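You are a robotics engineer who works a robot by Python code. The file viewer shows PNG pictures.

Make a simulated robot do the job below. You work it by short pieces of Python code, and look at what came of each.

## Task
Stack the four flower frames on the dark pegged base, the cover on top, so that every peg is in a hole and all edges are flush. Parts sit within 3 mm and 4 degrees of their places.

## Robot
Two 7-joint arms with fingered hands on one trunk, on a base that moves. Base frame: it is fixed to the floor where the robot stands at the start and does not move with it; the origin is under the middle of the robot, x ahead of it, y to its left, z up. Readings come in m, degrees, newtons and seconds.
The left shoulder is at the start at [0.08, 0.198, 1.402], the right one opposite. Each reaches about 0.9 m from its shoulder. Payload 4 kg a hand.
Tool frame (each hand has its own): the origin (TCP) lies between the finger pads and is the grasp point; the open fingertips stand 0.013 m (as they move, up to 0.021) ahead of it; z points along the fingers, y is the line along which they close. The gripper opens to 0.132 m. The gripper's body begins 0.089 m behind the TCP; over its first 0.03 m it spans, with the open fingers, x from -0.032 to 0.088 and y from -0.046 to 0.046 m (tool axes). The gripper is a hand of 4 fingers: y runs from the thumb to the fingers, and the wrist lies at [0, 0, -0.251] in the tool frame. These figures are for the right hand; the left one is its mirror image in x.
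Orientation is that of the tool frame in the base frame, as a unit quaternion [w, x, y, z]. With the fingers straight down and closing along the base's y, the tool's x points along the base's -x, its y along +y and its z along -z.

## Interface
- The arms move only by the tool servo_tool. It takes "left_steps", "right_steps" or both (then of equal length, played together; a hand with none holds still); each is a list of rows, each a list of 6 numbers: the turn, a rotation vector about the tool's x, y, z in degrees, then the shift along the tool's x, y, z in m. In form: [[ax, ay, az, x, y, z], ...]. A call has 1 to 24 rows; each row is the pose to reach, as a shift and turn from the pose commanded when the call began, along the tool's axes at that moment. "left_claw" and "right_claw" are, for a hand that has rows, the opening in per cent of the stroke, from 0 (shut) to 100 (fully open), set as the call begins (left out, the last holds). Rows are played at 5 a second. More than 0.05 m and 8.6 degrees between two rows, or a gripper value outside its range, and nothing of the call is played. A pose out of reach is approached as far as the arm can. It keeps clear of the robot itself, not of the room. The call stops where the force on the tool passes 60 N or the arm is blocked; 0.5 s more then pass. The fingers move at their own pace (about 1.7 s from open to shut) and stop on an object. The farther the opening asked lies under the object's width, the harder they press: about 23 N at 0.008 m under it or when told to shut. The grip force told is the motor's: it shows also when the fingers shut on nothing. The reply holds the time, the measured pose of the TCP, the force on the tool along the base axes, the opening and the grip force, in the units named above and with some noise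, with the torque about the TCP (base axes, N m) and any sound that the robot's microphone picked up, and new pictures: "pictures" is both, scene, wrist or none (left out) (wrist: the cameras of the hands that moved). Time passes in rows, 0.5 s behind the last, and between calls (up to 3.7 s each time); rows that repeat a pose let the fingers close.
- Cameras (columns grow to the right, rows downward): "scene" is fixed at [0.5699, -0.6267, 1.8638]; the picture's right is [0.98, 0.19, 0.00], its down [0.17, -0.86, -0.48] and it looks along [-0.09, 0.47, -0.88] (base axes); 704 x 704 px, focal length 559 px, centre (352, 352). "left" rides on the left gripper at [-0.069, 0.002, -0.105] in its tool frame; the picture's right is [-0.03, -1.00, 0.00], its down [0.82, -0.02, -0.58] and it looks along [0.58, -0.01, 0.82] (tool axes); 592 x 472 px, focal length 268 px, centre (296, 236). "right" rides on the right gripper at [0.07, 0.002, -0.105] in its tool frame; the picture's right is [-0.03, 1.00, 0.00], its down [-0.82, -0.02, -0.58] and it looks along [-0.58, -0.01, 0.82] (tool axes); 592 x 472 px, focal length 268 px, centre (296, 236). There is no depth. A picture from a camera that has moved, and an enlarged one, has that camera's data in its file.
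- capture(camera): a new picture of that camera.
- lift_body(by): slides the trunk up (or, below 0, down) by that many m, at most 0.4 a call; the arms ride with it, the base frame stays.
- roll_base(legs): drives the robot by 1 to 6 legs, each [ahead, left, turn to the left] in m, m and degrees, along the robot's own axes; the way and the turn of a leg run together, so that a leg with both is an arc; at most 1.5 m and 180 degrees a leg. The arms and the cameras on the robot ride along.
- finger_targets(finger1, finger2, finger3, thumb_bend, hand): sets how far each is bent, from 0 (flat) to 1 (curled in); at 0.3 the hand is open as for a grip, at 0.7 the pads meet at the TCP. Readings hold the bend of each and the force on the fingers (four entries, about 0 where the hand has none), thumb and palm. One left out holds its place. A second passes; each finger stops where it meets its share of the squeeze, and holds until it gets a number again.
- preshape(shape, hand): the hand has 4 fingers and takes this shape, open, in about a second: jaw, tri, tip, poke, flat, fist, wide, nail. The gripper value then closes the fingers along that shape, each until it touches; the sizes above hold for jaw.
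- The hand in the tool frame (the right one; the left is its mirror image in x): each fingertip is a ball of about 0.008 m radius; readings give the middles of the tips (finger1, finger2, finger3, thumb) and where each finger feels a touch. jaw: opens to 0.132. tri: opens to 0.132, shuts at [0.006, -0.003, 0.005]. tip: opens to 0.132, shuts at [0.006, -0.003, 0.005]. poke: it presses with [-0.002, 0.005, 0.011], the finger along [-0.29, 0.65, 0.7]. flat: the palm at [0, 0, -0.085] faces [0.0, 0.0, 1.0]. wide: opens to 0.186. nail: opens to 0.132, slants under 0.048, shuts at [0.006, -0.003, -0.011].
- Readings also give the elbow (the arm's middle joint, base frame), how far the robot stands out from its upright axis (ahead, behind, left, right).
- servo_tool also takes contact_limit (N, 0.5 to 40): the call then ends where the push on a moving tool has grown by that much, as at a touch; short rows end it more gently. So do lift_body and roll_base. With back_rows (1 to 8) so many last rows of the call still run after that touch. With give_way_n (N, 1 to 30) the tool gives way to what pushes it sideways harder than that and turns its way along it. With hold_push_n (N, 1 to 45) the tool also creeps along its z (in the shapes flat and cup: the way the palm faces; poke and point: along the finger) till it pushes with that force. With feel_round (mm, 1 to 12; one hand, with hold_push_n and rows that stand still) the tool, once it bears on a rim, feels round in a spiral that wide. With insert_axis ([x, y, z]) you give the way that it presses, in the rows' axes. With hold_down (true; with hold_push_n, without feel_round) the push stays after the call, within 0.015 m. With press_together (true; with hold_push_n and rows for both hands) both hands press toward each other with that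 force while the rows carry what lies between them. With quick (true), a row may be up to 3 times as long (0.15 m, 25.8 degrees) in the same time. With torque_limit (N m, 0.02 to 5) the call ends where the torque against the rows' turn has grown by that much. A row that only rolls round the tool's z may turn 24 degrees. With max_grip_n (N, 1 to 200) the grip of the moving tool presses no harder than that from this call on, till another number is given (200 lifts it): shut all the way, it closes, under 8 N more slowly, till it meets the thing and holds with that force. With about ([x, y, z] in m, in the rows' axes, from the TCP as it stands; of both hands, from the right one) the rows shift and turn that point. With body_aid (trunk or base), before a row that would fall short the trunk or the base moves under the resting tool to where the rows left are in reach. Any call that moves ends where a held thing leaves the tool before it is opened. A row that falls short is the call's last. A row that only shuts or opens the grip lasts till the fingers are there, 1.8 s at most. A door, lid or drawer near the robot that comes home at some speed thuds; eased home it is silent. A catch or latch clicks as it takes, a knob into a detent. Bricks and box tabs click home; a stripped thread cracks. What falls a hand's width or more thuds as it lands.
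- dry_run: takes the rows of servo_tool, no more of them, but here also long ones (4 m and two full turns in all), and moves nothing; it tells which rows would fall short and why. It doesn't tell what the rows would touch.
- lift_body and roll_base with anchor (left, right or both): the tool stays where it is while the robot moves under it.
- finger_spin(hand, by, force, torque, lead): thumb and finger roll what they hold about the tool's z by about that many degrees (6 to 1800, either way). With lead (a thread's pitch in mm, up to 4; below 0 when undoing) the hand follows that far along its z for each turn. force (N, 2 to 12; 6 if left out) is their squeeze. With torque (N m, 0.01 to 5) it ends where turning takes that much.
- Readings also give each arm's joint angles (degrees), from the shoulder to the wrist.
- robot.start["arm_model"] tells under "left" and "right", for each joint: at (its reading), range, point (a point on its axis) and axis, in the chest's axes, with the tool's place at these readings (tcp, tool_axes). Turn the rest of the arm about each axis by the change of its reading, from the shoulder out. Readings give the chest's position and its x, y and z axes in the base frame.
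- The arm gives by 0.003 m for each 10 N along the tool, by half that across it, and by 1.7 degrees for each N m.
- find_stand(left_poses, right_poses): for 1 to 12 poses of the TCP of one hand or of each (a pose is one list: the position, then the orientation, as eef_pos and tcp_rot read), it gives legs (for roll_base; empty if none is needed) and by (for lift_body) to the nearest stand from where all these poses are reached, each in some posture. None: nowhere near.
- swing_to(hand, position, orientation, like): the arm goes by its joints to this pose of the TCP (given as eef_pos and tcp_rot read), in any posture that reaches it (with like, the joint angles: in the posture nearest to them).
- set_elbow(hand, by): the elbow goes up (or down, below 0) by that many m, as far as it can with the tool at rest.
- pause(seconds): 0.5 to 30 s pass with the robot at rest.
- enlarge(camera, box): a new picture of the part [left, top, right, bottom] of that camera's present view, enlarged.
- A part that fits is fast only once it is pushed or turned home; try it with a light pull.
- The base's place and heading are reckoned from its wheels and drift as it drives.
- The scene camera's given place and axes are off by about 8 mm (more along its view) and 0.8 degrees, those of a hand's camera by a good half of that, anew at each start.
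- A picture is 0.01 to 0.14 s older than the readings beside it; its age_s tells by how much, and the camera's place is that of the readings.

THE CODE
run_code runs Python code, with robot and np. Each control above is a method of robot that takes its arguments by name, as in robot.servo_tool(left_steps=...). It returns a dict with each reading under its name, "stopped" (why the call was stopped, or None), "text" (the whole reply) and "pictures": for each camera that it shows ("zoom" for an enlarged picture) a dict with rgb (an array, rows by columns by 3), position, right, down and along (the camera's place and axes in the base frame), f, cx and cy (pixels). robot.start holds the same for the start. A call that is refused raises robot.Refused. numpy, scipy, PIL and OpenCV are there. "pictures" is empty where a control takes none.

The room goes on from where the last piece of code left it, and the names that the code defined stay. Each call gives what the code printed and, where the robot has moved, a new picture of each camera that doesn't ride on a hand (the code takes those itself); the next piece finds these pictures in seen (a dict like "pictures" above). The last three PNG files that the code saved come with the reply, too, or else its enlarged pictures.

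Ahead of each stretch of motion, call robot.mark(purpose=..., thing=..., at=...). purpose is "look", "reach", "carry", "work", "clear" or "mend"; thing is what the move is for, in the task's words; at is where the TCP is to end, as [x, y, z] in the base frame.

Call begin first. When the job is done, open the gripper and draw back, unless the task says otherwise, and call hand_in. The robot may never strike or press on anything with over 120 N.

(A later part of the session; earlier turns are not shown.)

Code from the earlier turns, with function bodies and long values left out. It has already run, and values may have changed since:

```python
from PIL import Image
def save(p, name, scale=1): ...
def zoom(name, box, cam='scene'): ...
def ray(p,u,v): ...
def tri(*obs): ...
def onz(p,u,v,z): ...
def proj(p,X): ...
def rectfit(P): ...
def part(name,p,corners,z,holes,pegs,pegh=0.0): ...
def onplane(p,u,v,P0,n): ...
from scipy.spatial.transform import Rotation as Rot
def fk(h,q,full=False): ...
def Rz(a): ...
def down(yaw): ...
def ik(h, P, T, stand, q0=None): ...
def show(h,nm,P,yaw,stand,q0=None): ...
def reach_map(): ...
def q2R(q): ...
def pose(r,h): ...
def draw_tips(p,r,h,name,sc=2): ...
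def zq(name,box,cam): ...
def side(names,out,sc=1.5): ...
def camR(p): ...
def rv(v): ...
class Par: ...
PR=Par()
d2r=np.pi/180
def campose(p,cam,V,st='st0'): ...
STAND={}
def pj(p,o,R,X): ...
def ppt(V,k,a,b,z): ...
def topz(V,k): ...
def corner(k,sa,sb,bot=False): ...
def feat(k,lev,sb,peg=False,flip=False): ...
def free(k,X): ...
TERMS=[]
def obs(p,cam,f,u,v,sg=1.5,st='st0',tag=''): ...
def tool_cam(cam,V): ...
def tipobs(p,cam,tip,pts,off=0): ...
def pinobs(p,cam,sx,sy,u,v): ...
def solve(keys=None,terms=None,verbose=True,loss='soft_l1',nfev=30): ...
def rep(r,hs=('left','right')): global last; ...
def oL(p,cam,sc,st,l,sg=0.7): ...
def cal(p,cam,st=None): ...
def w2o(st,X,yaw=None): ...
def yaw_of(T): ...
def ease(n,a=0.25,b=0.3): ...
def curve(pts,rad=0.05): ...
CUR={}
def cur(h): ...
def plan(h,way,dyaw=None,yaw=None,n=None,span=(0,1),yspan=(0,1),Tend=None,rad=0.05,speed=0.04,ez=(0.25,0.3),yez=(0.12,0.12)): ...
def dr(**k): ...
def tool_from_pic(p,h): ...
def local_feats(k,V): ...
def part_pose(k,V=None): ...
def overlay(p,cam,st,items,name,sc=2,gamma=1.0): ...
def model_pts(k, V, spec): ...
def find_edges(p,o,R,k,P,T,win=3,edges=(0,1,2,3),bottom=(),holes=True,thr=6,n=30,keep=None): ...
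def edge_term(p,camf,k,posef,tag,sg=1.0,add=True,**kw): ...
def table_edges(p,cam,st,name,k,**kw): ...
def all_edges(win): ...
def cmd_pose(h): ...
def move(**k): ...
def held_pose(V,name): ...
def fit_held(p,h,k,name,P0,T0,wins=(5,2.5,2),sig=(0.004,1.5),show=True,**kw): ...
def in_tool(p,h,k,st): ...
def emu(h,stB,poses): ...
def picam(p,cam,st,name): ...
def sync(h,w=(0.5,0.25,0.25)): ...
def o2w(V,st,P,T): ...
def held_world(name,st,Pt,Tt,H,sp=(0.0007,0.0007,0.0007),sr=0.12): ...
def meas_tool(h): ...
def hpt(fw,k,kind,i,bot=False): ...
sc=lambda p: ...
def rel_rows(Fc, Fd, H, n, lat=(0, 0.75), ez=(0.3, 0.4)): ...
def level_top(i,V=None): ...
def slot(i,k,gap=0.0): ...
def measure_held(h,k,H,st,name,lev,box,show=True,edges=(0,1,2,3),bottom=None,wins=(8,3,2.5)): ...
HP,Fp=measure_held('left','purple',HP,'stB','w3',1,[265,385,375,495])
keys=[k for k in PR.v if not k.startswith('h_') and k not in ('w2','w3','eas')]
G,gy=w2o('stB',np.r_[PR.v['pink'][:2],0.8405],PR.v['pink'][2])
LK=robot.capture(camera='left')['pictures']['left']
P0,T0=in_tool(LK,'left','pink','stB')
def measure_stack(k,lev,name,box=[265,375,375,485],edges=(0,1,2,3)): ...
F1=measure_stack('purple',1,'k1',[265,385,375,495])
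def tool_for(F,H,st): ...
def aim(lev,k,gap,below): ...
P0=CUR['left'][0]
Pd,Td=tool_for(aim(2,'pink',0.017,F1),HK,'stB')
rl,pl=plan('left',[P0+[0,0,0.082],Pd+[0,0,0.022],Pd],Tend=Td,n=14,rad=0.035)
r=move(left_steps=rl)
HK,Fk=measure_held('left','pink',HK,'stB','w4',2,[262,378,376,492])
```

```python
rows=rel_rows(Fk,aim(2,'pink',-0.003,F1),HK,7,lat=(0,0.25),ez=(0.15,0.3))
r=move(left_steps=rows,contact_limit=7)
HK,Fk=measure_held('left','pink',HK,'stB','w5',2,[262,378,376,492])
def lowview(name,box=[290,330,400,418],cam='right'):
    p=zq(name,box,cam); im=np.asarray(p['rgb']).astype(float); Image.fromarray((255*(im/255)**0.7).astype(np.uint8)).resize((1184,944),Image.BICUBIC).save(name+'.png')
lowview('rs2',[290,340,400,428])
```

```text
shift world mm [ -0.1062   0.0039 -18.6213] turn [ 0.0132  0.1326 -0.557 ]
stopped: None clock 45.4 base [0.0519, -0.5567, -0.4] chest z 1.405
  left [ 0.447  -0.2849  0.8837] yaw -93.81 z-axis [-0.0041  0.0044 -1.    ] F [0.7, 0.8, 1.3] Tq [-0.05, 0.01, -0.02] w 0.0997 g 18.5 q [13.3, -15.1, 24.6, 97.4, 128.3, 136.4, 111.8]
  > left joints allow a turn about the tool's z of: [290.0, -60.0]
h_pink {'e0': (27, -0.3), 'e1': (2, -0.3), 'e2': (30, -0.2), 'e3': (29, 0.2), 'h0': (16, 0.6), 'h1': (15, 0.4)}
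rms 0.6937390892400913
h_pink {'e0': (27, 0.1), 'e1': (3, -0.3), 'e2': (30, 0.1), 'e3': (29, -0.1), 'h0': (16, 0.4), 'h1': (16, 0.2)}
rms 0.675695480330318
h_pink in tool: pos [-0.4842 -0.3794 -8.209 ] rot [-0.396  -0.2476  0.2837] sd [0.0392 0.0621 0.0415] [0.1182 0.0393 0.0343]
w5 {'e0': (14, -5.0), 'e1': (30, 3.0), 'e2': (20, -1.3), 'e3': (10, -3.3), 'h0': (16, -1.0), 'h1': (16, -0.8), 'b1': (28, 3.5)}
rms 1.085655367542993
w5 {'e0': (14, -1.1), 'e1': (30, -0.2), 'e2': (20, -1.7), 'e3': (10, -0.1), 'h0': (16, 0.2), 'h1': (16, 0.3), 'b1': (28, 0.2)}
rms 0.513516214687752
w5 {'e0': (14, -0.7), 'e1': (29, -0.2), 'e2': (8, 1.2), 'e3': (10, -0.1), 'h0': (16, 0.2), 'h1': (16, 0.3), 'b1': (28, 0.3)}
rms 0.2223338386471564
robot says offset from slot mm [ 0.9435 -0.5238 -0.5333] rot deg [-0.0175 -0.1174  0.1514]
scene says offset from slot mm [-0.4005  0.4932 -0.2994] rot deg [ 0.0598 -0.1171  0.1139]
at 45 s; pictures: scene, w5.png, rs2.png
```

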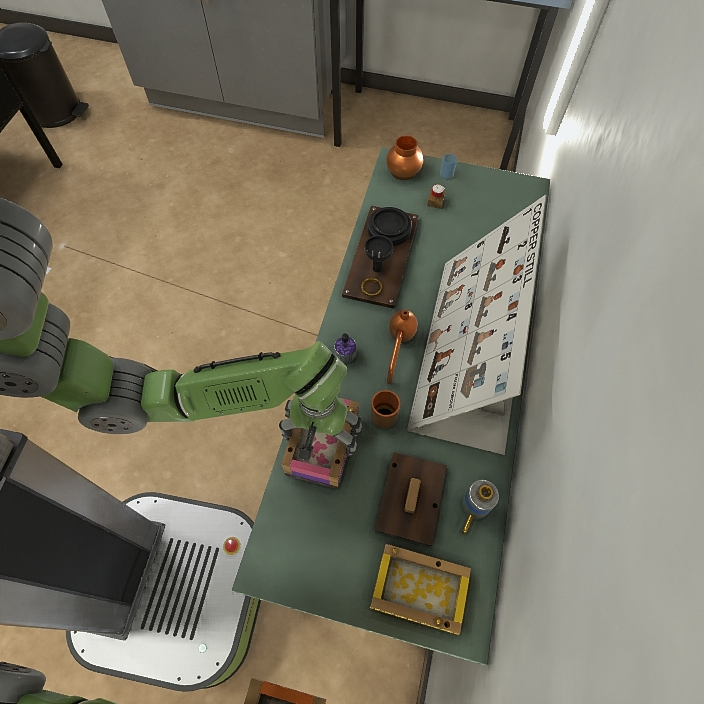

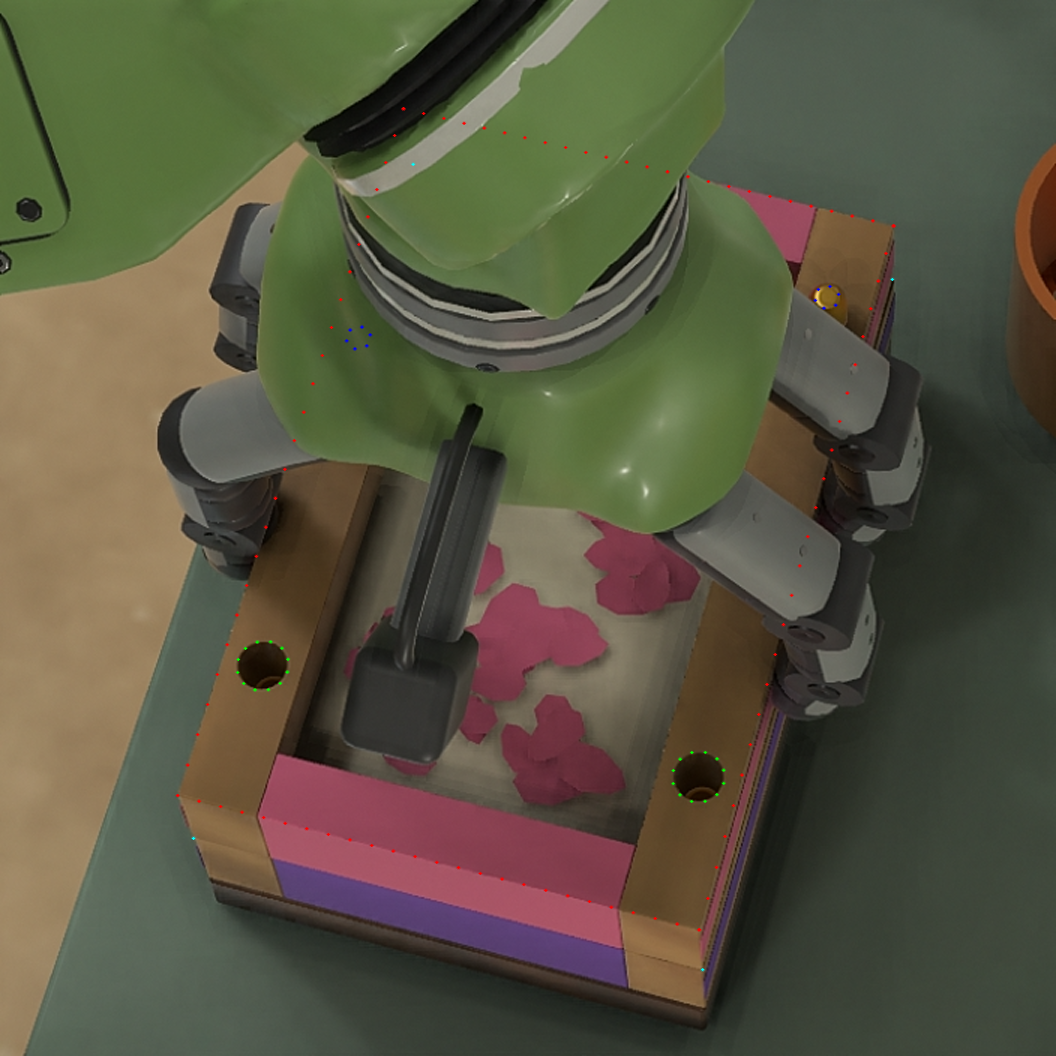

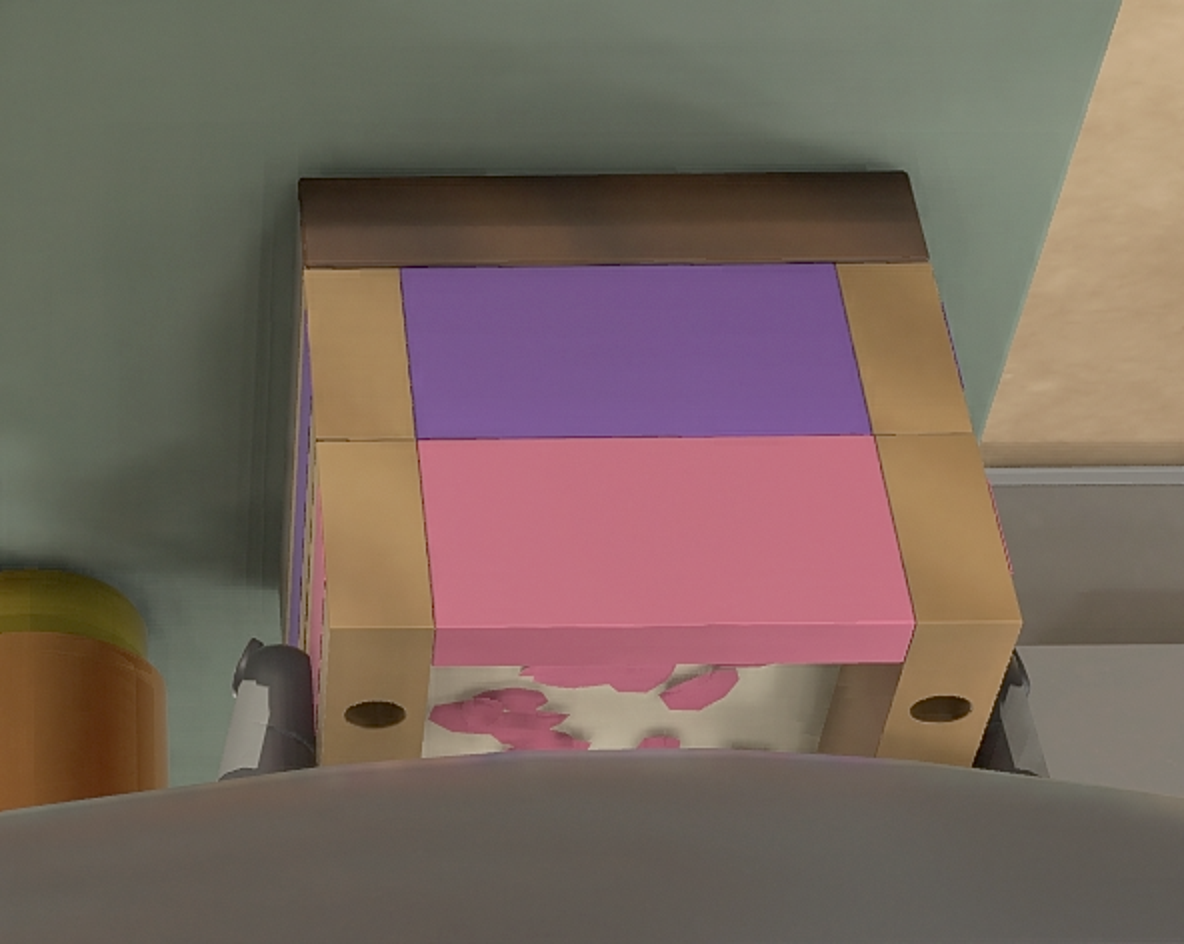

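```python
robot.mark(purpose='clear',thing='pink flower frame',at=last['left_eef_pos'])
r=move(left_steps=[[0,0,0,0,0,0]],left_claw=89)
sync('left'); P0=CUR['left'][0]
G,gy=w2o('stB',np.r_[PR.v['yellow'][:2],0.843],PR.v['yellow'][2]); print(G,gy)
rl,pl=plan('left',[P0+[0,0,0.06],np.r_[G[:2],0.925]+[-0.01,0.01,0],np.r_[G[:2],0.885]],yaw=gy+180,n=18,rad=0.04,yspan=(0.2,0.93))
for a,T in pl: print(a,round(yaw_of(T)))
t=robot.dry_run(left_steps=rl)['text']; print(t); assert 'every row' in t
robot.mark(purpose='reach',thing='yellow flower frame',at=G.tolist())
r=move(left_steps=rl)
LY=robot.capture(camera='left')['pictures']['left']; overlay(LY,'left','stB',['yellow','cover'],'LY.png')
F2=measure_stack('pink',2,'k2',[262,378,376,492])
```

```text
stopped: None clock 47.6 base [0.0519, -0.5567, -0.4] chest z 1.4041
  left [ 0.447  -0.2851  0.8841] yaw -93.73 z-axis [-0.0098  0.0046 -0.9999] F [-0.1, -0.3, 0.2] Tq [0.01, 0.02, 0.0] w 0.1167 g 0.1 q [13.2, -15.1, 24.8, 97.3, 127.9, 136.9, 111.6]
  > left joints allow a turn about the tool's z of: [290.0, -60.0]
left cmd [ 0.4471 -0.2853  0.8818] pic [ 0.4479 -0.2848  0.8839] read [ 0.447  -0.2851  0.8841] yaw pic -93.87 read -93.73 z [-0.0075  0.0061 -1.    ] [-0.0098  0.0046 -0.9999]
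[ 0.6633 -0.508   0.843 ] -5.087147594697758
left rows 18 len 0.377 dyaw -91.3 max step 0.029 / 7.9 deg
[ 0.4473 -0.2851  0.8861] -94
[ 0.4473 -0.2851  0.8958] -94
[ 0.4474 -0.2853  0.9118] -94
[ 0.4533 -0.2914  0.9321] -94
[ 0.4714 -0.31    0.9406] -99
[ 0.4914 -0.3308  0.9391] -107
[ 0.5115 -0.3515  0.9373] -114
[ 0.5316 -0.3722  0.9356] -122
[ 0.5516 -0.393   0.9338] -130
[ 0.5717 -0.4137  0.9321] -138
[ 0.5917 -0.4344  0.9304] -146
[ 0.6118 -0.4551  0.9286] -154
[ 0.6315 -0.4755  0.9266] -162
[ 0.6475 -0.492   0.9198] -170
[ 0.6571 -0.5018  0.9074] -178
[ 0.6607 -0.5055  0.8951] 176
[ 0.6626 -0.5074  0.8875] 175
[ 0.6633 -0.508   0.885 ] 175
every row is in reach
left fingertips at the last pose, as now bent (base frame): [[0.64, -0.572, 0.879], [0.676, -0.576, 0.88], [0.687, -0.442, 0.879], [0.651, -0.439, 0.879]]
stopped: None clock 51.5 base [0.0519, -0.5567, -0.4] chest z 1.4032
  left [ 0.6641 -0.5085  0.8853] yaw 174.96 z-axis [-0.0041 -0.0018 -1.    ] F [0.7, -0.2, -0.1] Tq [0.02, -0.01, 0.02] w 0.1176 g 0.0 q [-15.4, 36.8, 8.4, 44.4, 145.1, 108.8, 65.9]
  > left joints allow a turn about the tool's z of: [240.0, -100.0]
k2 {'e0': (23, -1.5), 'e2': (21, -2.4), 'e3': (30, -1.4), 'h0': (1, 0.8), 'h1': (16, 0.3)}
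rms 0.6369916884506368
k2 {'e0': (23, -1.3), 'e2': (27, -2.2), 'e3': (30, -0.0), 'h0': (3, -0.2), 'h1': (16, 0.3)}
rms 0.6522940465124386
k2 {'e0': (23, -1.4), 'e2': (27, -2.0), 'e3': (30, -0.0), 'h0': (3, -0.3), 'h1': (16, 0.3)}
rms 0.6514298079121421
pink on stack: offset mm [0.1415 0.296  0.3105] rot [0.0065 0.0189 0.1509]
at 52 s; pictures: scene, LY.png, k2.png
```

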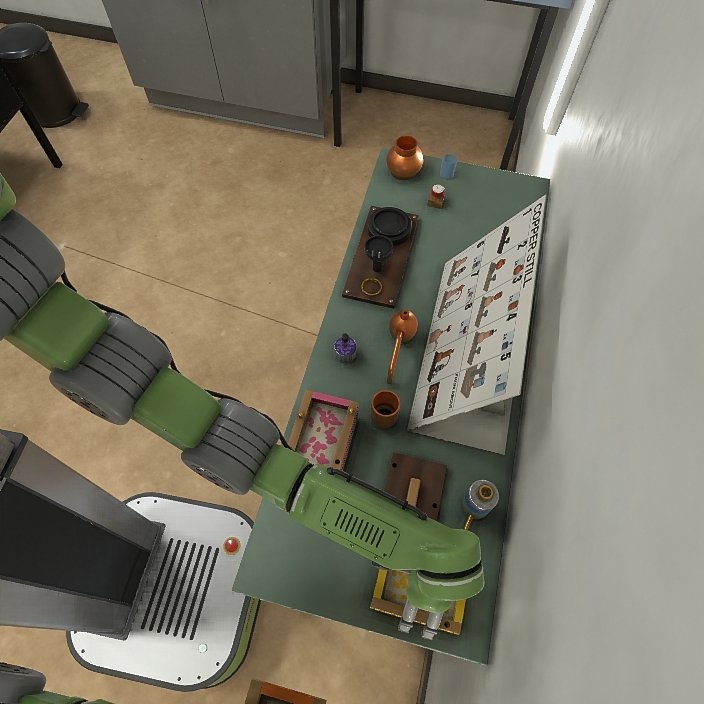

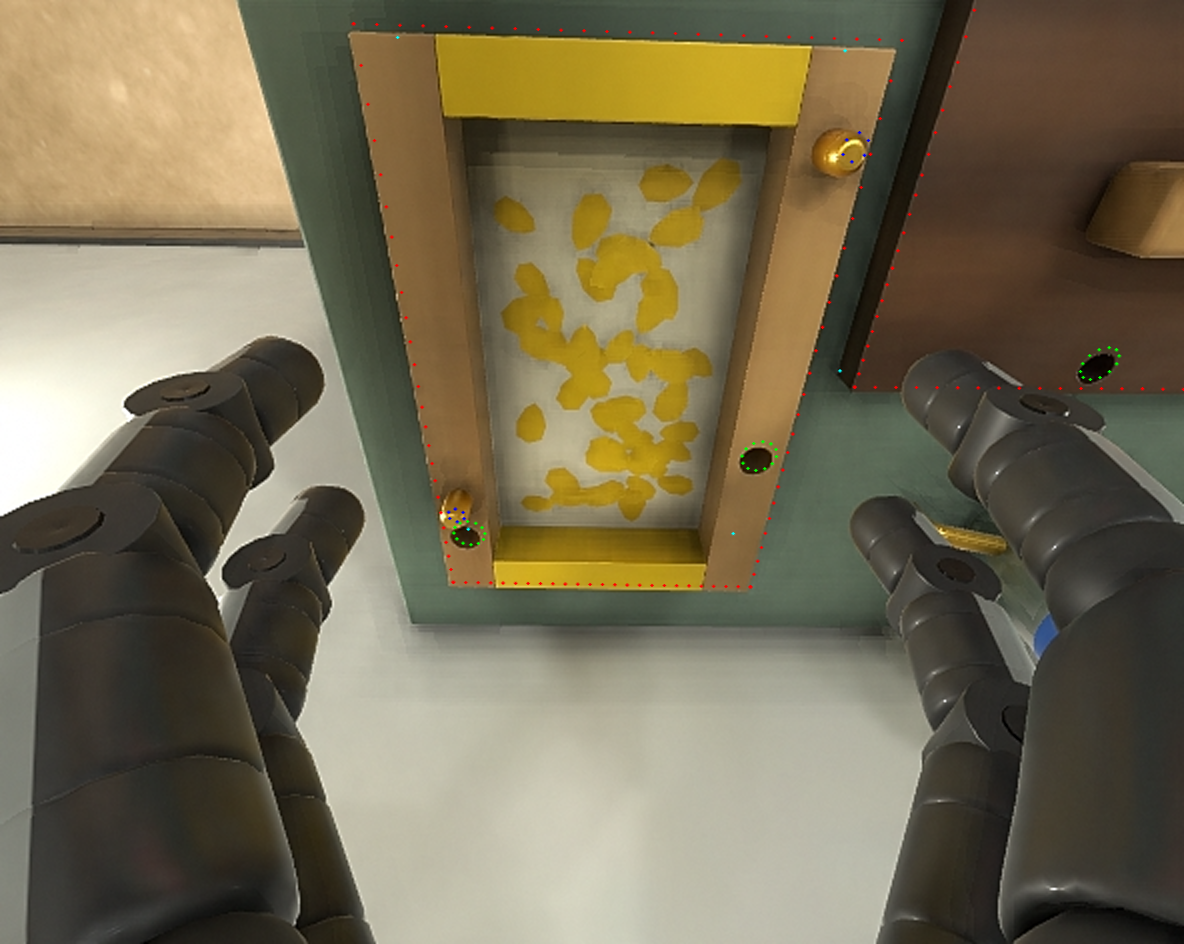

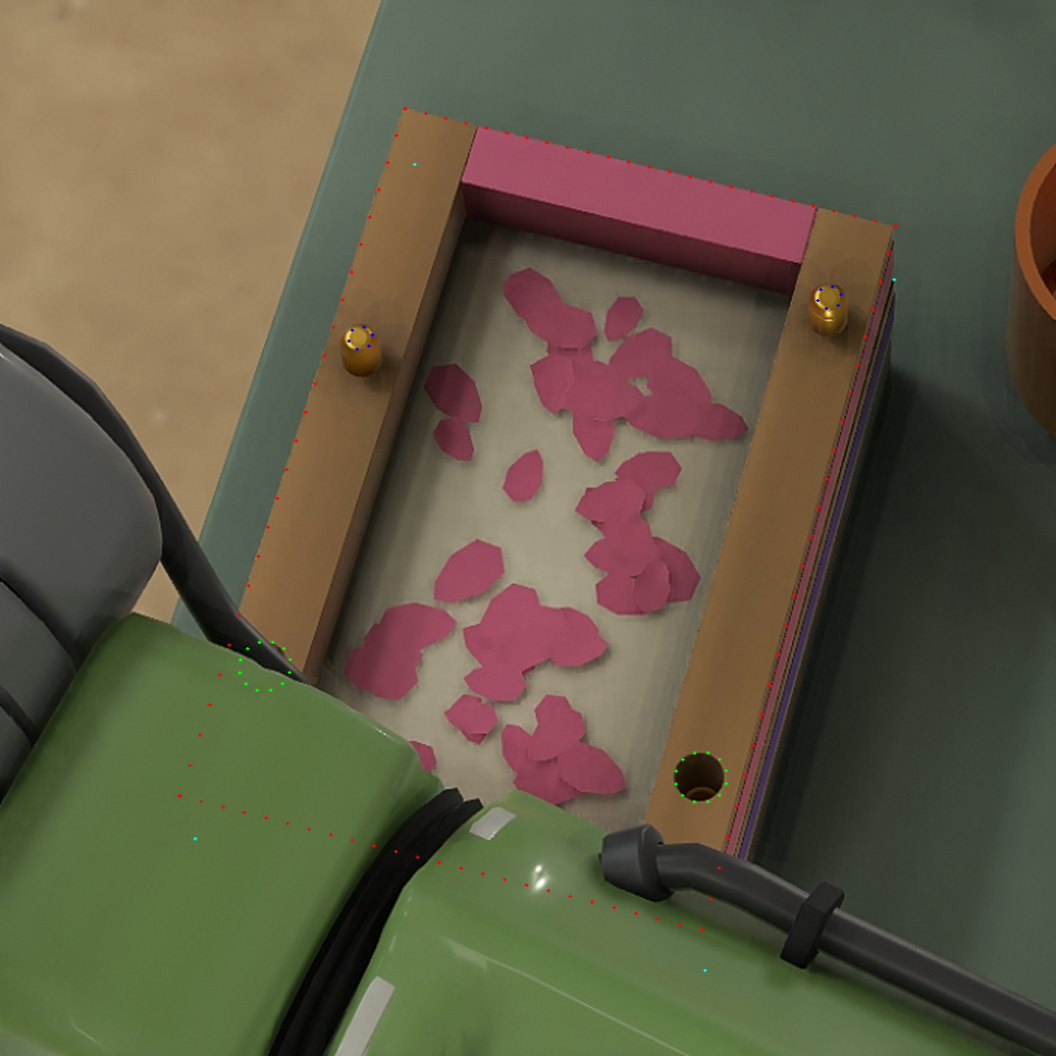

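```python
P0,T0=in_tool(LY,'left','yellow','stB'); print('from table model',P0*1000)
HY0=fit_held(LY,'left','yellow','h_y0',P0,T0,wins=(6,4,2.5,2),sig=(0.004,0.3),show=False)
Pt,Tt=meas_tool('left'); Fy=(Pt+Tt@HY0[0],Tt@HY0[1]); yy=np.degrees(np.arctan2(Fy[1][1,0],Fy[1][0,0])); print(Fy[0],yy)
CUR['left']=(Pt,Tt)
G=Fy[0]+np.array([0,-0.0015,-0.0055])
rl,pl=plan('left',[G+[0,0,0.025],G],yaw=yy+180,n=5,rad=0.015)
t=robot.dry_run(left_steps=rl)['text']; print(t); assert 'every row' in t
r=move(left_steps=rl)
assert np.linalg.norm(r['left_contact_force'])<4
r=move(left_steps=[[0,0,0,0,0,0]],left_claw=70,max_grip_n=18)
print(r['left_fingertips'],r['left_finger forces'],r['left_bend'])
LY2=robot.capture(camera='left')['pictures']['left']
HY=fit_held(LY2,'left','yellow','h_yellow',np.array([0,-0.0015,-0.0055]),np.round(HY0[1]),wins=(7,4,2.5,2))
```

```text
from table model [-0.6512 -0.8938 37.0235]
h_y0 {'e0': (30, 1.2), 'e1': (30, 4.0), 'e2': (30, -2.7), 'e3': (30, -2.4), 'h0': (16, -0.6), 'h1': (16, -1.1)}
rms 0.9569424159913387
h_y0 {'e0': (30, -0.0), 'e1': (30, 0.0), 'e2': (30, -0.1), 'e3': (30, -0.1), 'h0': (16, 0.0), 'h1': (16, -0.1)}
rms 0.5617830357720182
h_y0 {'e0': (30, -0.0), 'e1': (30, 0.1), 'e2': (30, -0.1), 'e3': (30, -0.1), 'h0': (16, 0.0), 'h1': (16, -0.1)}
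rms 0.40751072498749985
h_y0 {'e0': (30, -0.0), 'e1': (30, 0.1), 'e2': (30, -0.0), 'e3': (30, -0.1), 'h0': (16, 0.0), 'h1': (16, -0.1)}
rms 0.4079682115008749
h_y0 in tool: pos [ 0.5758  0.1597 36.0464] rot [0.0356 0.1943 0.1612] sd [0.0337 0.0569 0.0746] [0.1272 0.0805 0.0393]
[ 0.6644 -0.509   0.8493] -5.181927417098346
left rows 5 len 0.042 dyaw -0.2 max step 0.011 / 0.0 deg
every row is in reach
left fingertips at the last pose, as now bent (base frame): [[0.641, -0.574, 0.838], [0.676, -0.577, 0.838], [0.688, -0.444, 0.838], [0.651, -0.441, 0.838]]
stopped: None clock 53.0 base [0.0519, -0.5567, -0.4] chest z 1.4032
  left [ 0.6654 -0.5093  0.8439] yaw 175.07 z-axis [ 0.0021  0.0019 -1.    ] F [0.0, -0.2, -0.4] Tq [0.01, 0.01, 0.02] w 0.1176 g 0.2 q [-15.6, 42.0, 1.1, 37.5, 150.7, 96.3, 72.0]
  > left joints allow a turn about the tool's z of: [250.0, -100.0]
stopped: None clock 54.2 base [0.0519, -0.5567, -0.4] chest z 1.4032
  left [ 0.6652 -0.5091  0.8438] yaw 175.07 z-axis [ 0.0022  0.0039 -1.    ] F [0.9, -0.3, 0.4] Tq [0.06, 0.07, -0.01] w 0.0984 g 18.1 q [-15.6, 42.1, 1.1, 37.4, 150.6, 96.3, 72.0]
  > left joints allow a turn about the tool's z of: [250.0, -100.0]
[[-0.0179, 0.0559, 0.0057], [0.0183, 0.056, 0.0061], [0.0178, -0.0576, 0.0055], [-0.0196, -0.0584, 0.0064]] [16.0, 15.0, 16.5, 0.1, 14.3, 0.1] [0.41, 0.41, 0.4, 0.39]
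h_yellow {'e0': (29, 1.6), 'e2': (29, -1.1), 'e3': (30, 0.1), 'h0': (16, -0.2), 'h1': (16, -1.1)}
rms 2.250804268995776
  big h_yellow [-0.1 -0.2 -0.1 -0.2 -0.  -0.1 -0.2 -0.1]
h_yellow {'e0': (28, 0.0), 'e1': (12, -0.8), 'e2': (29, -0.1), 'e3': (30, -0.1), 'h0': (16, 0.1), 'h1': (12, -0.3)}
rms 1.1285793268395627
h_yellow {'e0': (25, -0.0), 'e1': (13, 0.1), 'e2': (27, 0.0), 'e3': (30, -0.1), 'h0': (16, 0.1), 'h1': (13, -0.2)}
rms 0.3809206864317008
h_yellow {'e0': (26, -0.0), 'e1': (14, 0.0), 'e2': (28, 0.0), 'e3': (30, -0.1), 'h0': (16, 0.1), 'h1': (13, -0.2)}
rms 0.37358919932290824
h_yellow in tool: pos [ 0.2679 -0.9932 -5.432 ] rot [-0.2014 -0.1434  0.4613] sd [0.0374 0.0551 0.0434] [0.0954 0.0475 0.0411]
at 54 s; pictures: scene, h_yellow.png
```

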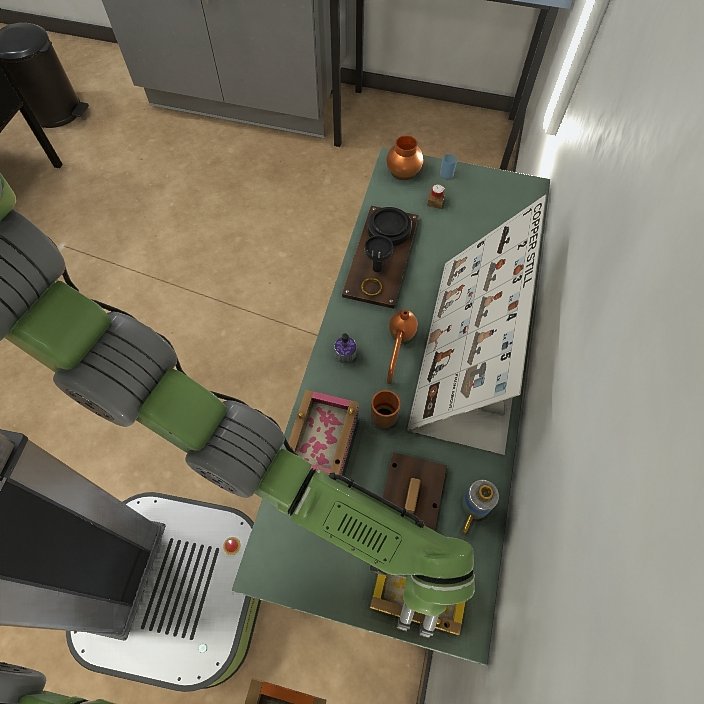

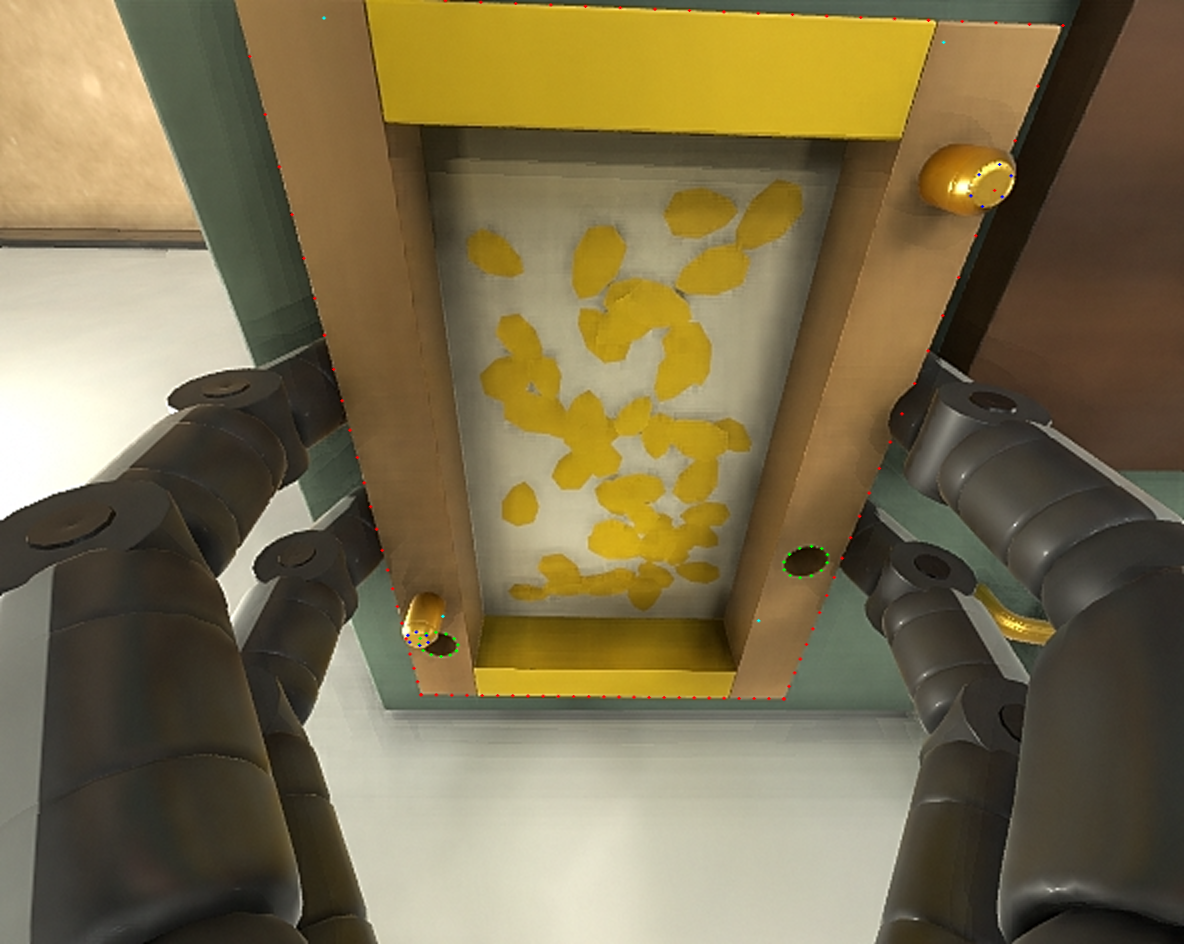

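```python
sync('left'); P0=CUR['left'][0]
Pd,Td=tool_for(aim(3,'yellow',0.018,F2),HY,'stB'); print(Pd,yaw_of(Td))
rl,pl=plan('left',[P0+[-0.006,0.004,0.10],Pd+[0,0,0.022],Pd],Tend=Td,n=20,rad=0.06,yspan=(0.2,0.88))
for a,T in pl: print(a,round(yaw_of(T)))
t=robot.dry_run(left_steps=rl)['text']; print(t); assert 'every row' in t
robot.mark(purpose='carry',thing='yellow flower frame',at=(Pd-[0,0,0.018]).tolist())
r=move(left_steps=rl)
HY,Fy=measure_held('left','yellow',HY,'stB','w6',3,[260,372,376,488])
```

```text
left cmd [ 0.6647 -0.5091  0.8434] pic [ 0.6638 -0.5097  0.8431] read [ 0.6652 -0.5091  0.8438] yaw pic 175.12 read 175.07 z [ 0.0025  0.0026 -1.    ] [ 0.0022  0.0039 -1.    ]
[ 0.4475 -0.2861  0.9326] -93.82262561560917
left rows 20 len 0.398 dyaw 91.1 max step 0.027 / 7.6 deg
[ 0.6645 -0.5091  0.8462] 175
[ 0.664  -0.5088  0.8544] 175
[ 0.6632 -0.5083  0.868 ] 175
[ 0.6619 -0.5074  0.8872] 175
[ 0.6576 -0.5035  0.9111] 177
[ 0.6461 -0.492   0.9327] -176
[ 0.6287 -0.4741  0.9436] -168
[ 0.6097 -0.4545  0.946 ] -161
[ 0.5907 -0.4348  0.947 ] -153
[ 0.5717 -0.415   0.948 ] -145
[ 0.5527 -0.3953  0.949 ] -138
[ 0.5337 -0.3755  0.95  ] -130
[ 0.5146 -0.3558  0.951 ] -123
[ 0.4956 -0.3361  0.952 ] -115
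[ 0.4782 -0.318   0.9527] -107
[ 0.4639 -0.3032  0.9519] -100
[ 0.453  -0.2919  0.949 ] -95
[ 0.4475 -0.2861  0.9417] -94
[ 0.4475 -0.2861  0.9349] -94
[ 0.4475 -0.2861  0.9326] -94
every row is in reach
left fingertips at the last pose, as now bent (base frame): [[0.502, -0.307, 0.925], [0.505, -0.271, 0.924], [0.391, -0.263, 0.925], [0.388, -0.3, 0.924]]
stopped: None clock 58.5 base [0.0519, -0.5567, -0.4] chest z 1.4066
  left [ 0.4471 -0.284   0.9305] yaw -93.97 z-axis [-0.0029 -0.0027 -1.    ] F [0.3, -0.4, -1.4] Tq [0.01, -0.01, 0.0] w 0.0983 g 16.7 q [13.7, -17.5, 32.6, 98.4, 118.1, 150.3, 100.7]
  > left joints allow a turn about the tool's z of: [210.0, -80.0]
h_yellow {'e0': (27, 0.4), 'e1': (13, 1.3), 'e2': (30, 0.8), 'e3': (30, -0.3), 'h0': (16, -0.1), 'h1': (14, -0.2)}
rms 0.5487035246418065
h_yellow {'e0': (27, 0.0), 'e1': (16, -0.0), 'e2': (30, 0.1), 'e3': (30, -0.1), 'h0': (16, 0.0), 'h1': (12, -0.2)}
rms 0.4116551900003673
h_yellow in tool: pos [ 0.364  -1.0585 -5.0196] rot [-0.2702  0.2096  0.5314] sd [0.0351 0.0549 0.044 ] [0.0954 0.0489 0.0403]
w6 {'e0': (13, -1.7), 'e1': (30, -1.2), 'e2': (12, -2.4), 'e3': (8, 0.7), 'h1': (7, -5.2), 'b1': (30, -0.9)}
rms 1.059725761621517
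w6 {'e0': (13, -0.8), 'e1': (30, -0.0), 'e2': (10, -1.9), 'e3': (8, -0.6), 'h1': (4, -0.1), 'b1': (30, 0.2)}
rms 0.3807678821402763
w6 {'e0': (12, -0.5), 'e1': (30, -0.1), 'e2': (18, -1.9), 'e3': (8, -0.4), 'h1': (5, -0.4), 'b1': (30, 0.1)}
rms 0.4005536416624028
robot says offset from slot mm [ 0.6546  2.3258 14.5077] rot deg [ 0.0298 -0.1321 -0.2808]
scene says offset from slot mm [ 0.6929  1.8478 15.1585] rot deg [ 0.0461 -0.0743 -0.4472]
at 59 s; pictures: scene, w6.png
```

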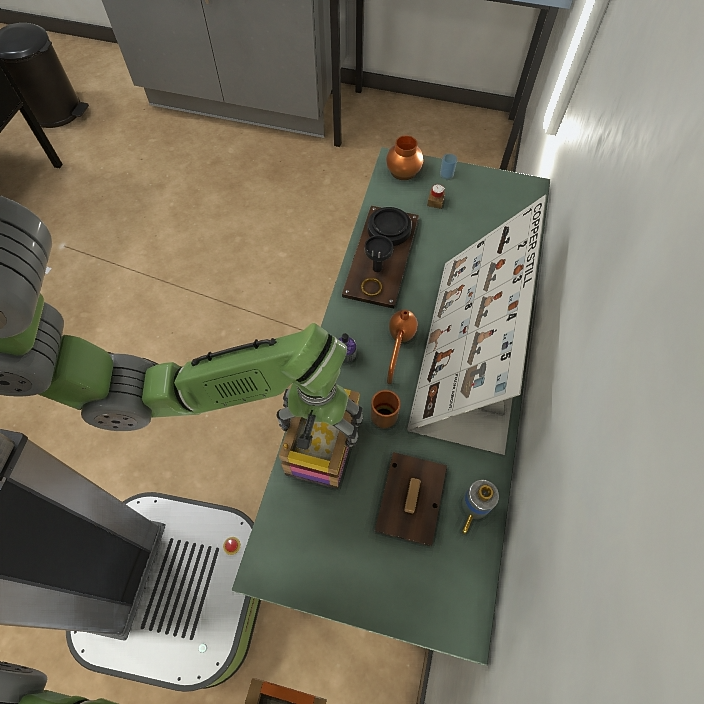

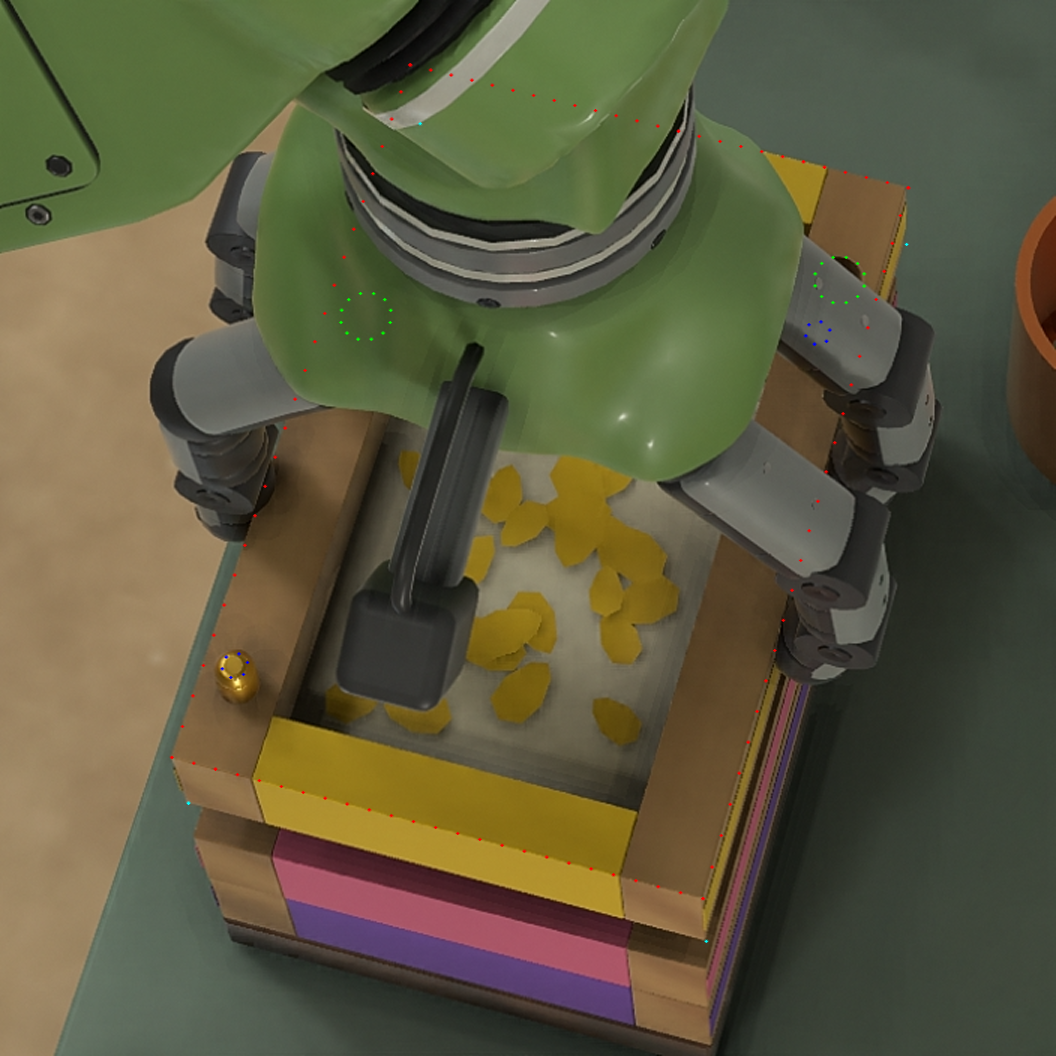

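```python
rows=rel_rows(Fy,aim(3,'yellow',-0.003,F2),HY,8,lat=(0,0.12),ez=(0.35,0.25)); print(np.array(rows))
r=move(left_steps=rows,contact_limit=7)
HY,Fy=measure_held('left','yellow',HY,'stB','w7',3,[260,372,376,488])
lowview('rs3',[290,340,400,428])
```

```text
shift world mm [ -0.611   -1.6663 -18.1595] turn [ 0.0696 -0.0528 -0.4472]
[[ 0.0185 -0.014  -0.1188 -0.0004 -0.0001  0.0006]
 [ 0.0696 -0.0528 -0.4472 -0.0017 -0.0005  0.0023]
 [ 0.0696 -0.0528 -0.4472 -0.0017 -0.0005  0.0052]
 [ 0.0696 -0.0528 -0.4472 -0.0017 -0.0005  0.0084]
 [ 0.0696 -0.0528 -0.4472 -0.0017 -0.0004  0.0117]
 [ 0.0696 -0.0528 -0.4472 -0.0017 -0.0004  0.0149]
 [ 0.0696 -0.0528 -0.4472 -0.0017 -0.0004  0.0174]
 [ 0.0696 -0.0528 -0.4472 -0.0017 -0.0004  0.0182]]
stopped: None clock 60.3 base [0.0519, -0.5567, -0.4] chest z 1.4068
  left [ 0.4475 -0.2856  0.9163] yaw -93.56 z-axis [-0.0015 -0.0014 -1.    ] F [-0.3, 0.5, 4.3] Tq [0.01, 0.07, 0.02] w 0.0983 g 16.8 q [13.4, -15.8, 28.0, 99.2, 122.1, 145.3, 105.5]
  > left joints allow a turn about the tool's z of: [290.0, -70.0]
h_yellow {'e0': (26, -0.4), 'e1': (15, -0.0), 'e2': (30, -0.3), 'e3': (30, -0.5), 'h0': (16, -0.0), 'h1': (13, -0.1)}
rms 0.44004453092695855
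h_yellow {'e0': (26, 0.0), 'e1': (16, 0.0), 'e2': (30, 0.1), 'e3': (30, -0.1), 'h0': (16, 0.1), 'h1': (13, -0.1)}
rms 0.3523059453206554
h_yellow in tool: pos [ 0.3904 -1.0301 -5.3247] rot [-0.2078  0.159   0.553 ] sd [0.0346 0.0551 0.0444] [0.0953 0.0491 0.04  ]
w7 {'e0': (13, -2.2), 'e1': (30, -1.2), 'e2': (21, -1.5), 'e3': (9, 1.2), 'h1': (6, -1.6), 'b1': (30, -0.7)}
rms 0.6944785623949271
w7 {'e0': (12, -1.5), 'e1': (30, -0.1), 'e2': (21, -1.4), 'e3': (9, 0.1), 'h1': (6, -0.5), 'b1': (30, 0.3)}
rms 0.5315267809905206
w7 {'e0': (12, -1.2), 'e1': (30, -0.1), 'e2': (20, -1.7), 'e3': (9, 0.3), 'h1': (6, -0.5), 'b1': (30, 0.3)}
rms 0.5193321335134824
robot says offset from slot mm [0.4843 0.558  0.2882] rot deg [ 0.0847 -0.1702  0.1556]
scene says offset from slot mm [0.3381 0.1534 0.7308] rot deg [ 0.0958 -0.0946  0.0797]
at 60 s; pictures: scene, w7.png, rs3.png
```

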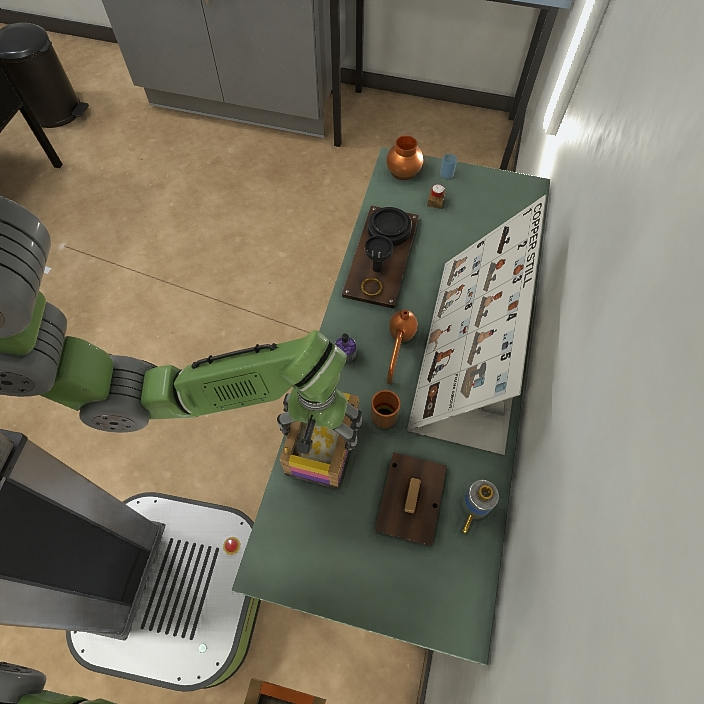

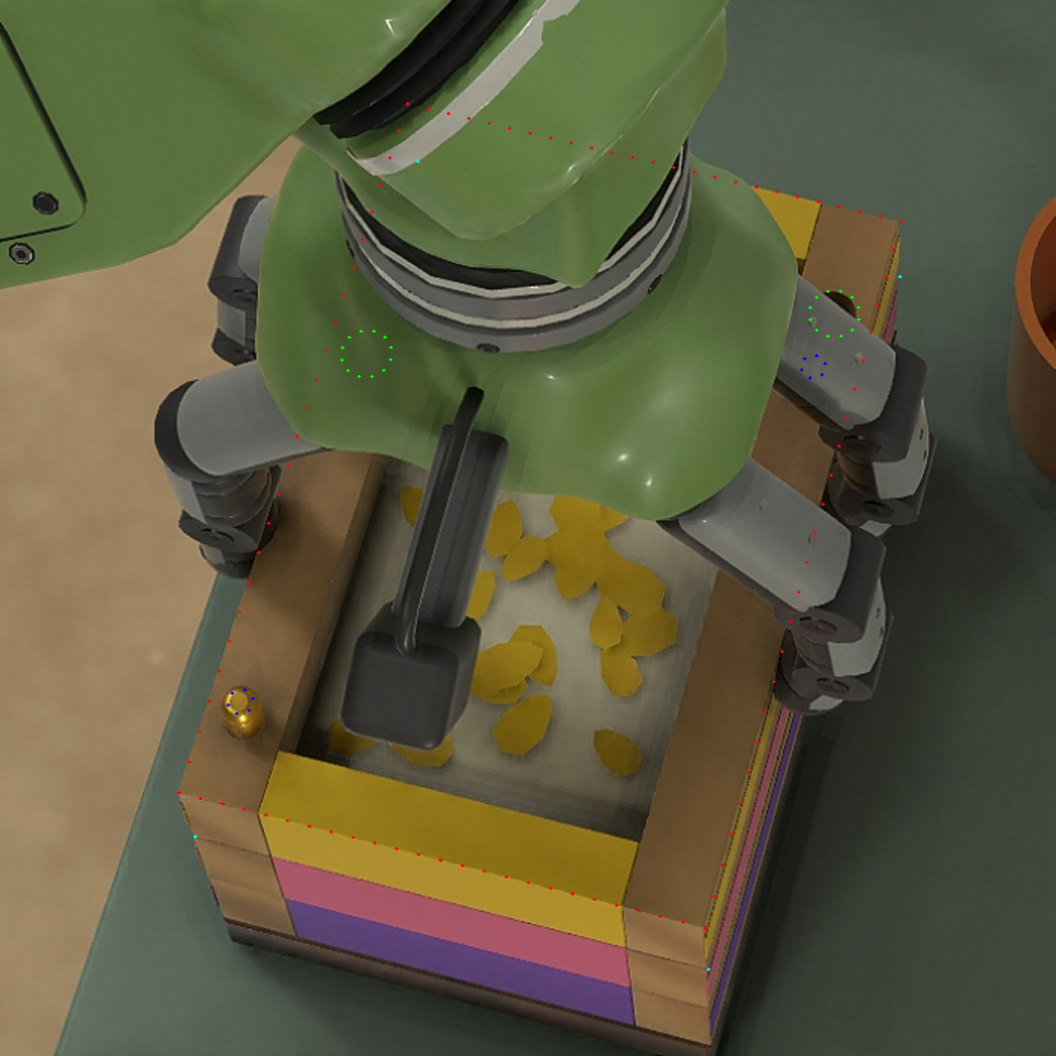

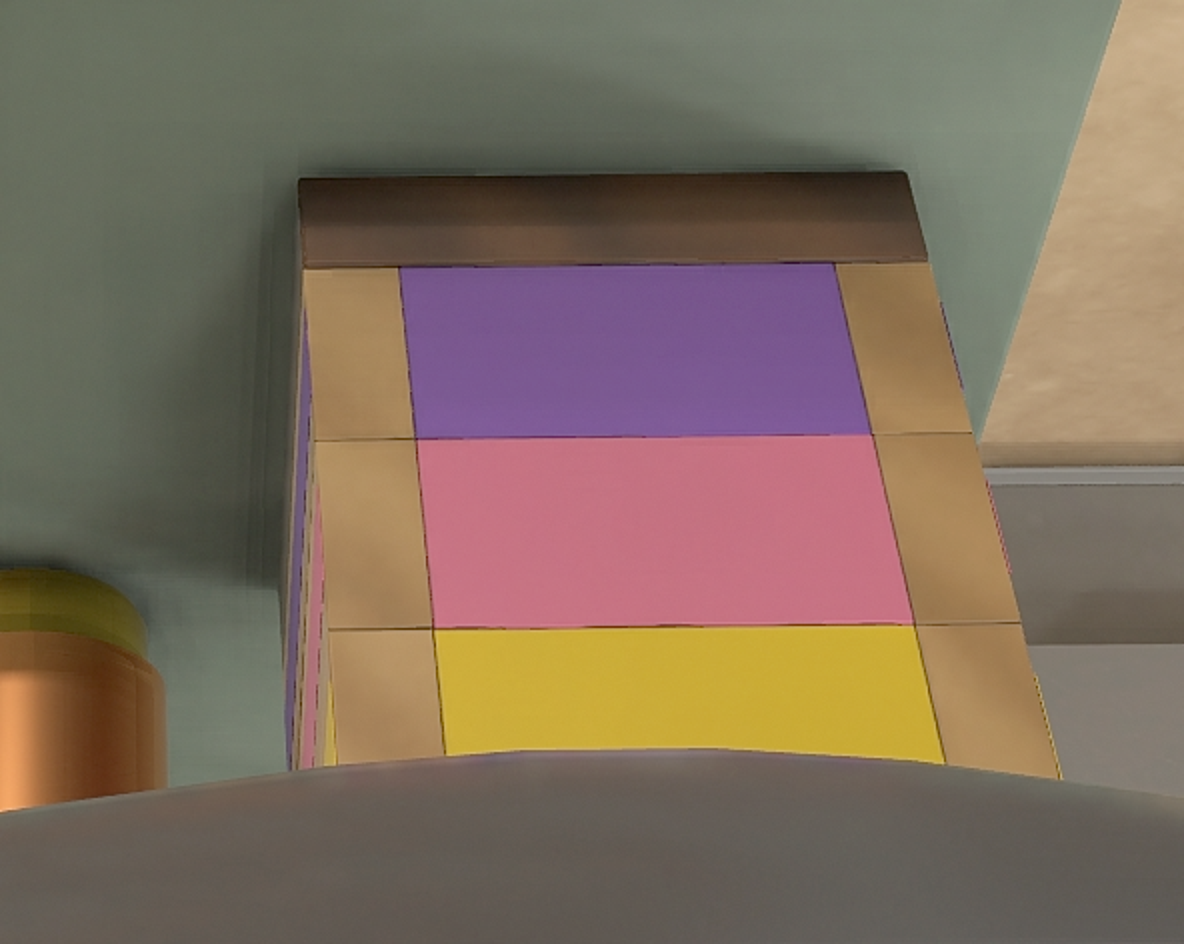

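```python
robot.mark(purpose='clear',thing='yellow flower frame',at=[0.447,-0.285,0.97])
sync('left'); P0=CUR['left'][0]
rl,pl=plan('left',[P0+[0,0,0.055]],n=5)
r=move(left_steps=[[0,0,0,0,0,0]]*2+rl,left_claw=93)
LS=robot.capture(camera='left')['pictures']['left']
overlay(LS,'left','stB',[('yellow',slot(3,'yellow'))],'LS.png',1.5)
robot.mark(purpose='carry',thing='orange flower frame',at=[0.448,-0.286,0.94])
r=rep(robot.roll_base(legs=[[0.0,0.305,0]])); CUR.clear()
STAND['stC']=(0.054,-0.252); PR.add('stC',PR.v['stB'].copy(),[.01,.01,1*d2r])
F3=measure_stack('yellow',3,'k3',[260,372,376,488])
RE=robot.capture(camera='right')['pictures']['right']; overlay(RE,'right','stC',['cover',('yellow',F3)],'RE.png',1.5)
```

```text
left cmd [ 0.447  -0.2865  0.9124] pic [ 0.4483 -0.2861  0.9136] read [ 0.4475 -0.2856  0.9163] yaw pic -93.59 read -93.56 z [-0.0002 -0.0007 -1.    ] [-0.0015 -0.0014 -1.    ]
left rows 5 len 0.055 dyaw 0.0 max step 0.015 / 0.0 deg
stopped: None clock 64.5 base [0.0519, -0.5567, -0.4] chest z 1.4064
  left [ 0.447  -0.2855  0.9675] yaw -93.56 z-axis [-0.0043 -0.0013 -1.    ] F [0.0, -0.6, -0.8] Tq [0.0, 0.0, 0.01] w 0.1221 g 0.0 q [13.4, -22.7, 45.6, 94.4, 107.9, 161.7, 91.3]
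  > left joints allow a turn about the tool's z of: [130.0, -80.0]
stopped: None clock 67.0 base [0.0521, -0.2512, -0.6] chest z 1.4096
  left [0.4495 0.0159 0.9696] yaw -93.81 z-axis [-0.0029 -0.0027 -1.    ] F [-0.1, -0.4, 0.1] Tq [-0.02, -0.02, -0.01] w 0.1221 g 0.0 q [13.4, -24.5, 48.5, 92.0, 112.2, 157.0, 95.6]
  right [ 0.4865 -0.4557  0.9846] yaw 85.95 z-axis [ 0.0044  0.0041 -1.    ] F [0.1, -0.6, -2.6] Tq [-0.01, 0.0, 0.01] w 0.0995 g 18.5 q [0.4, -26.5, 65.1, 74.4, 119.8, 148.2, -57.2]
k3 {'e0': (23, 0.1), 'e2': (20, -3.9), 'e3': (30, -1.2), 'h0': (16, 0.3), 'h1': (16, 0.3)}
rms 0.6346871744203408
k3 {'e0': (23, -1.0), 'e2': (20, -2.4), 'e3': (30, -0.1), 'h0': (16, 0.3), 'h1': (16, -0.0)}
rms 0.6021742728585204
k3 {'e0': (23, -0.9), 'e2': (10, -2.2), 'e3': (30, -0.1), 'h0': (16, 0.3), 'h1': (16, 0.0)}
rms 0.42268436662230086
yellow on stack: offset mm [0.3284 0.2703 0.1234] rot [0.0039 0.0104 0.3179]
at 67 s; pictures: scene, LS.png, k3.png, RE.png
```

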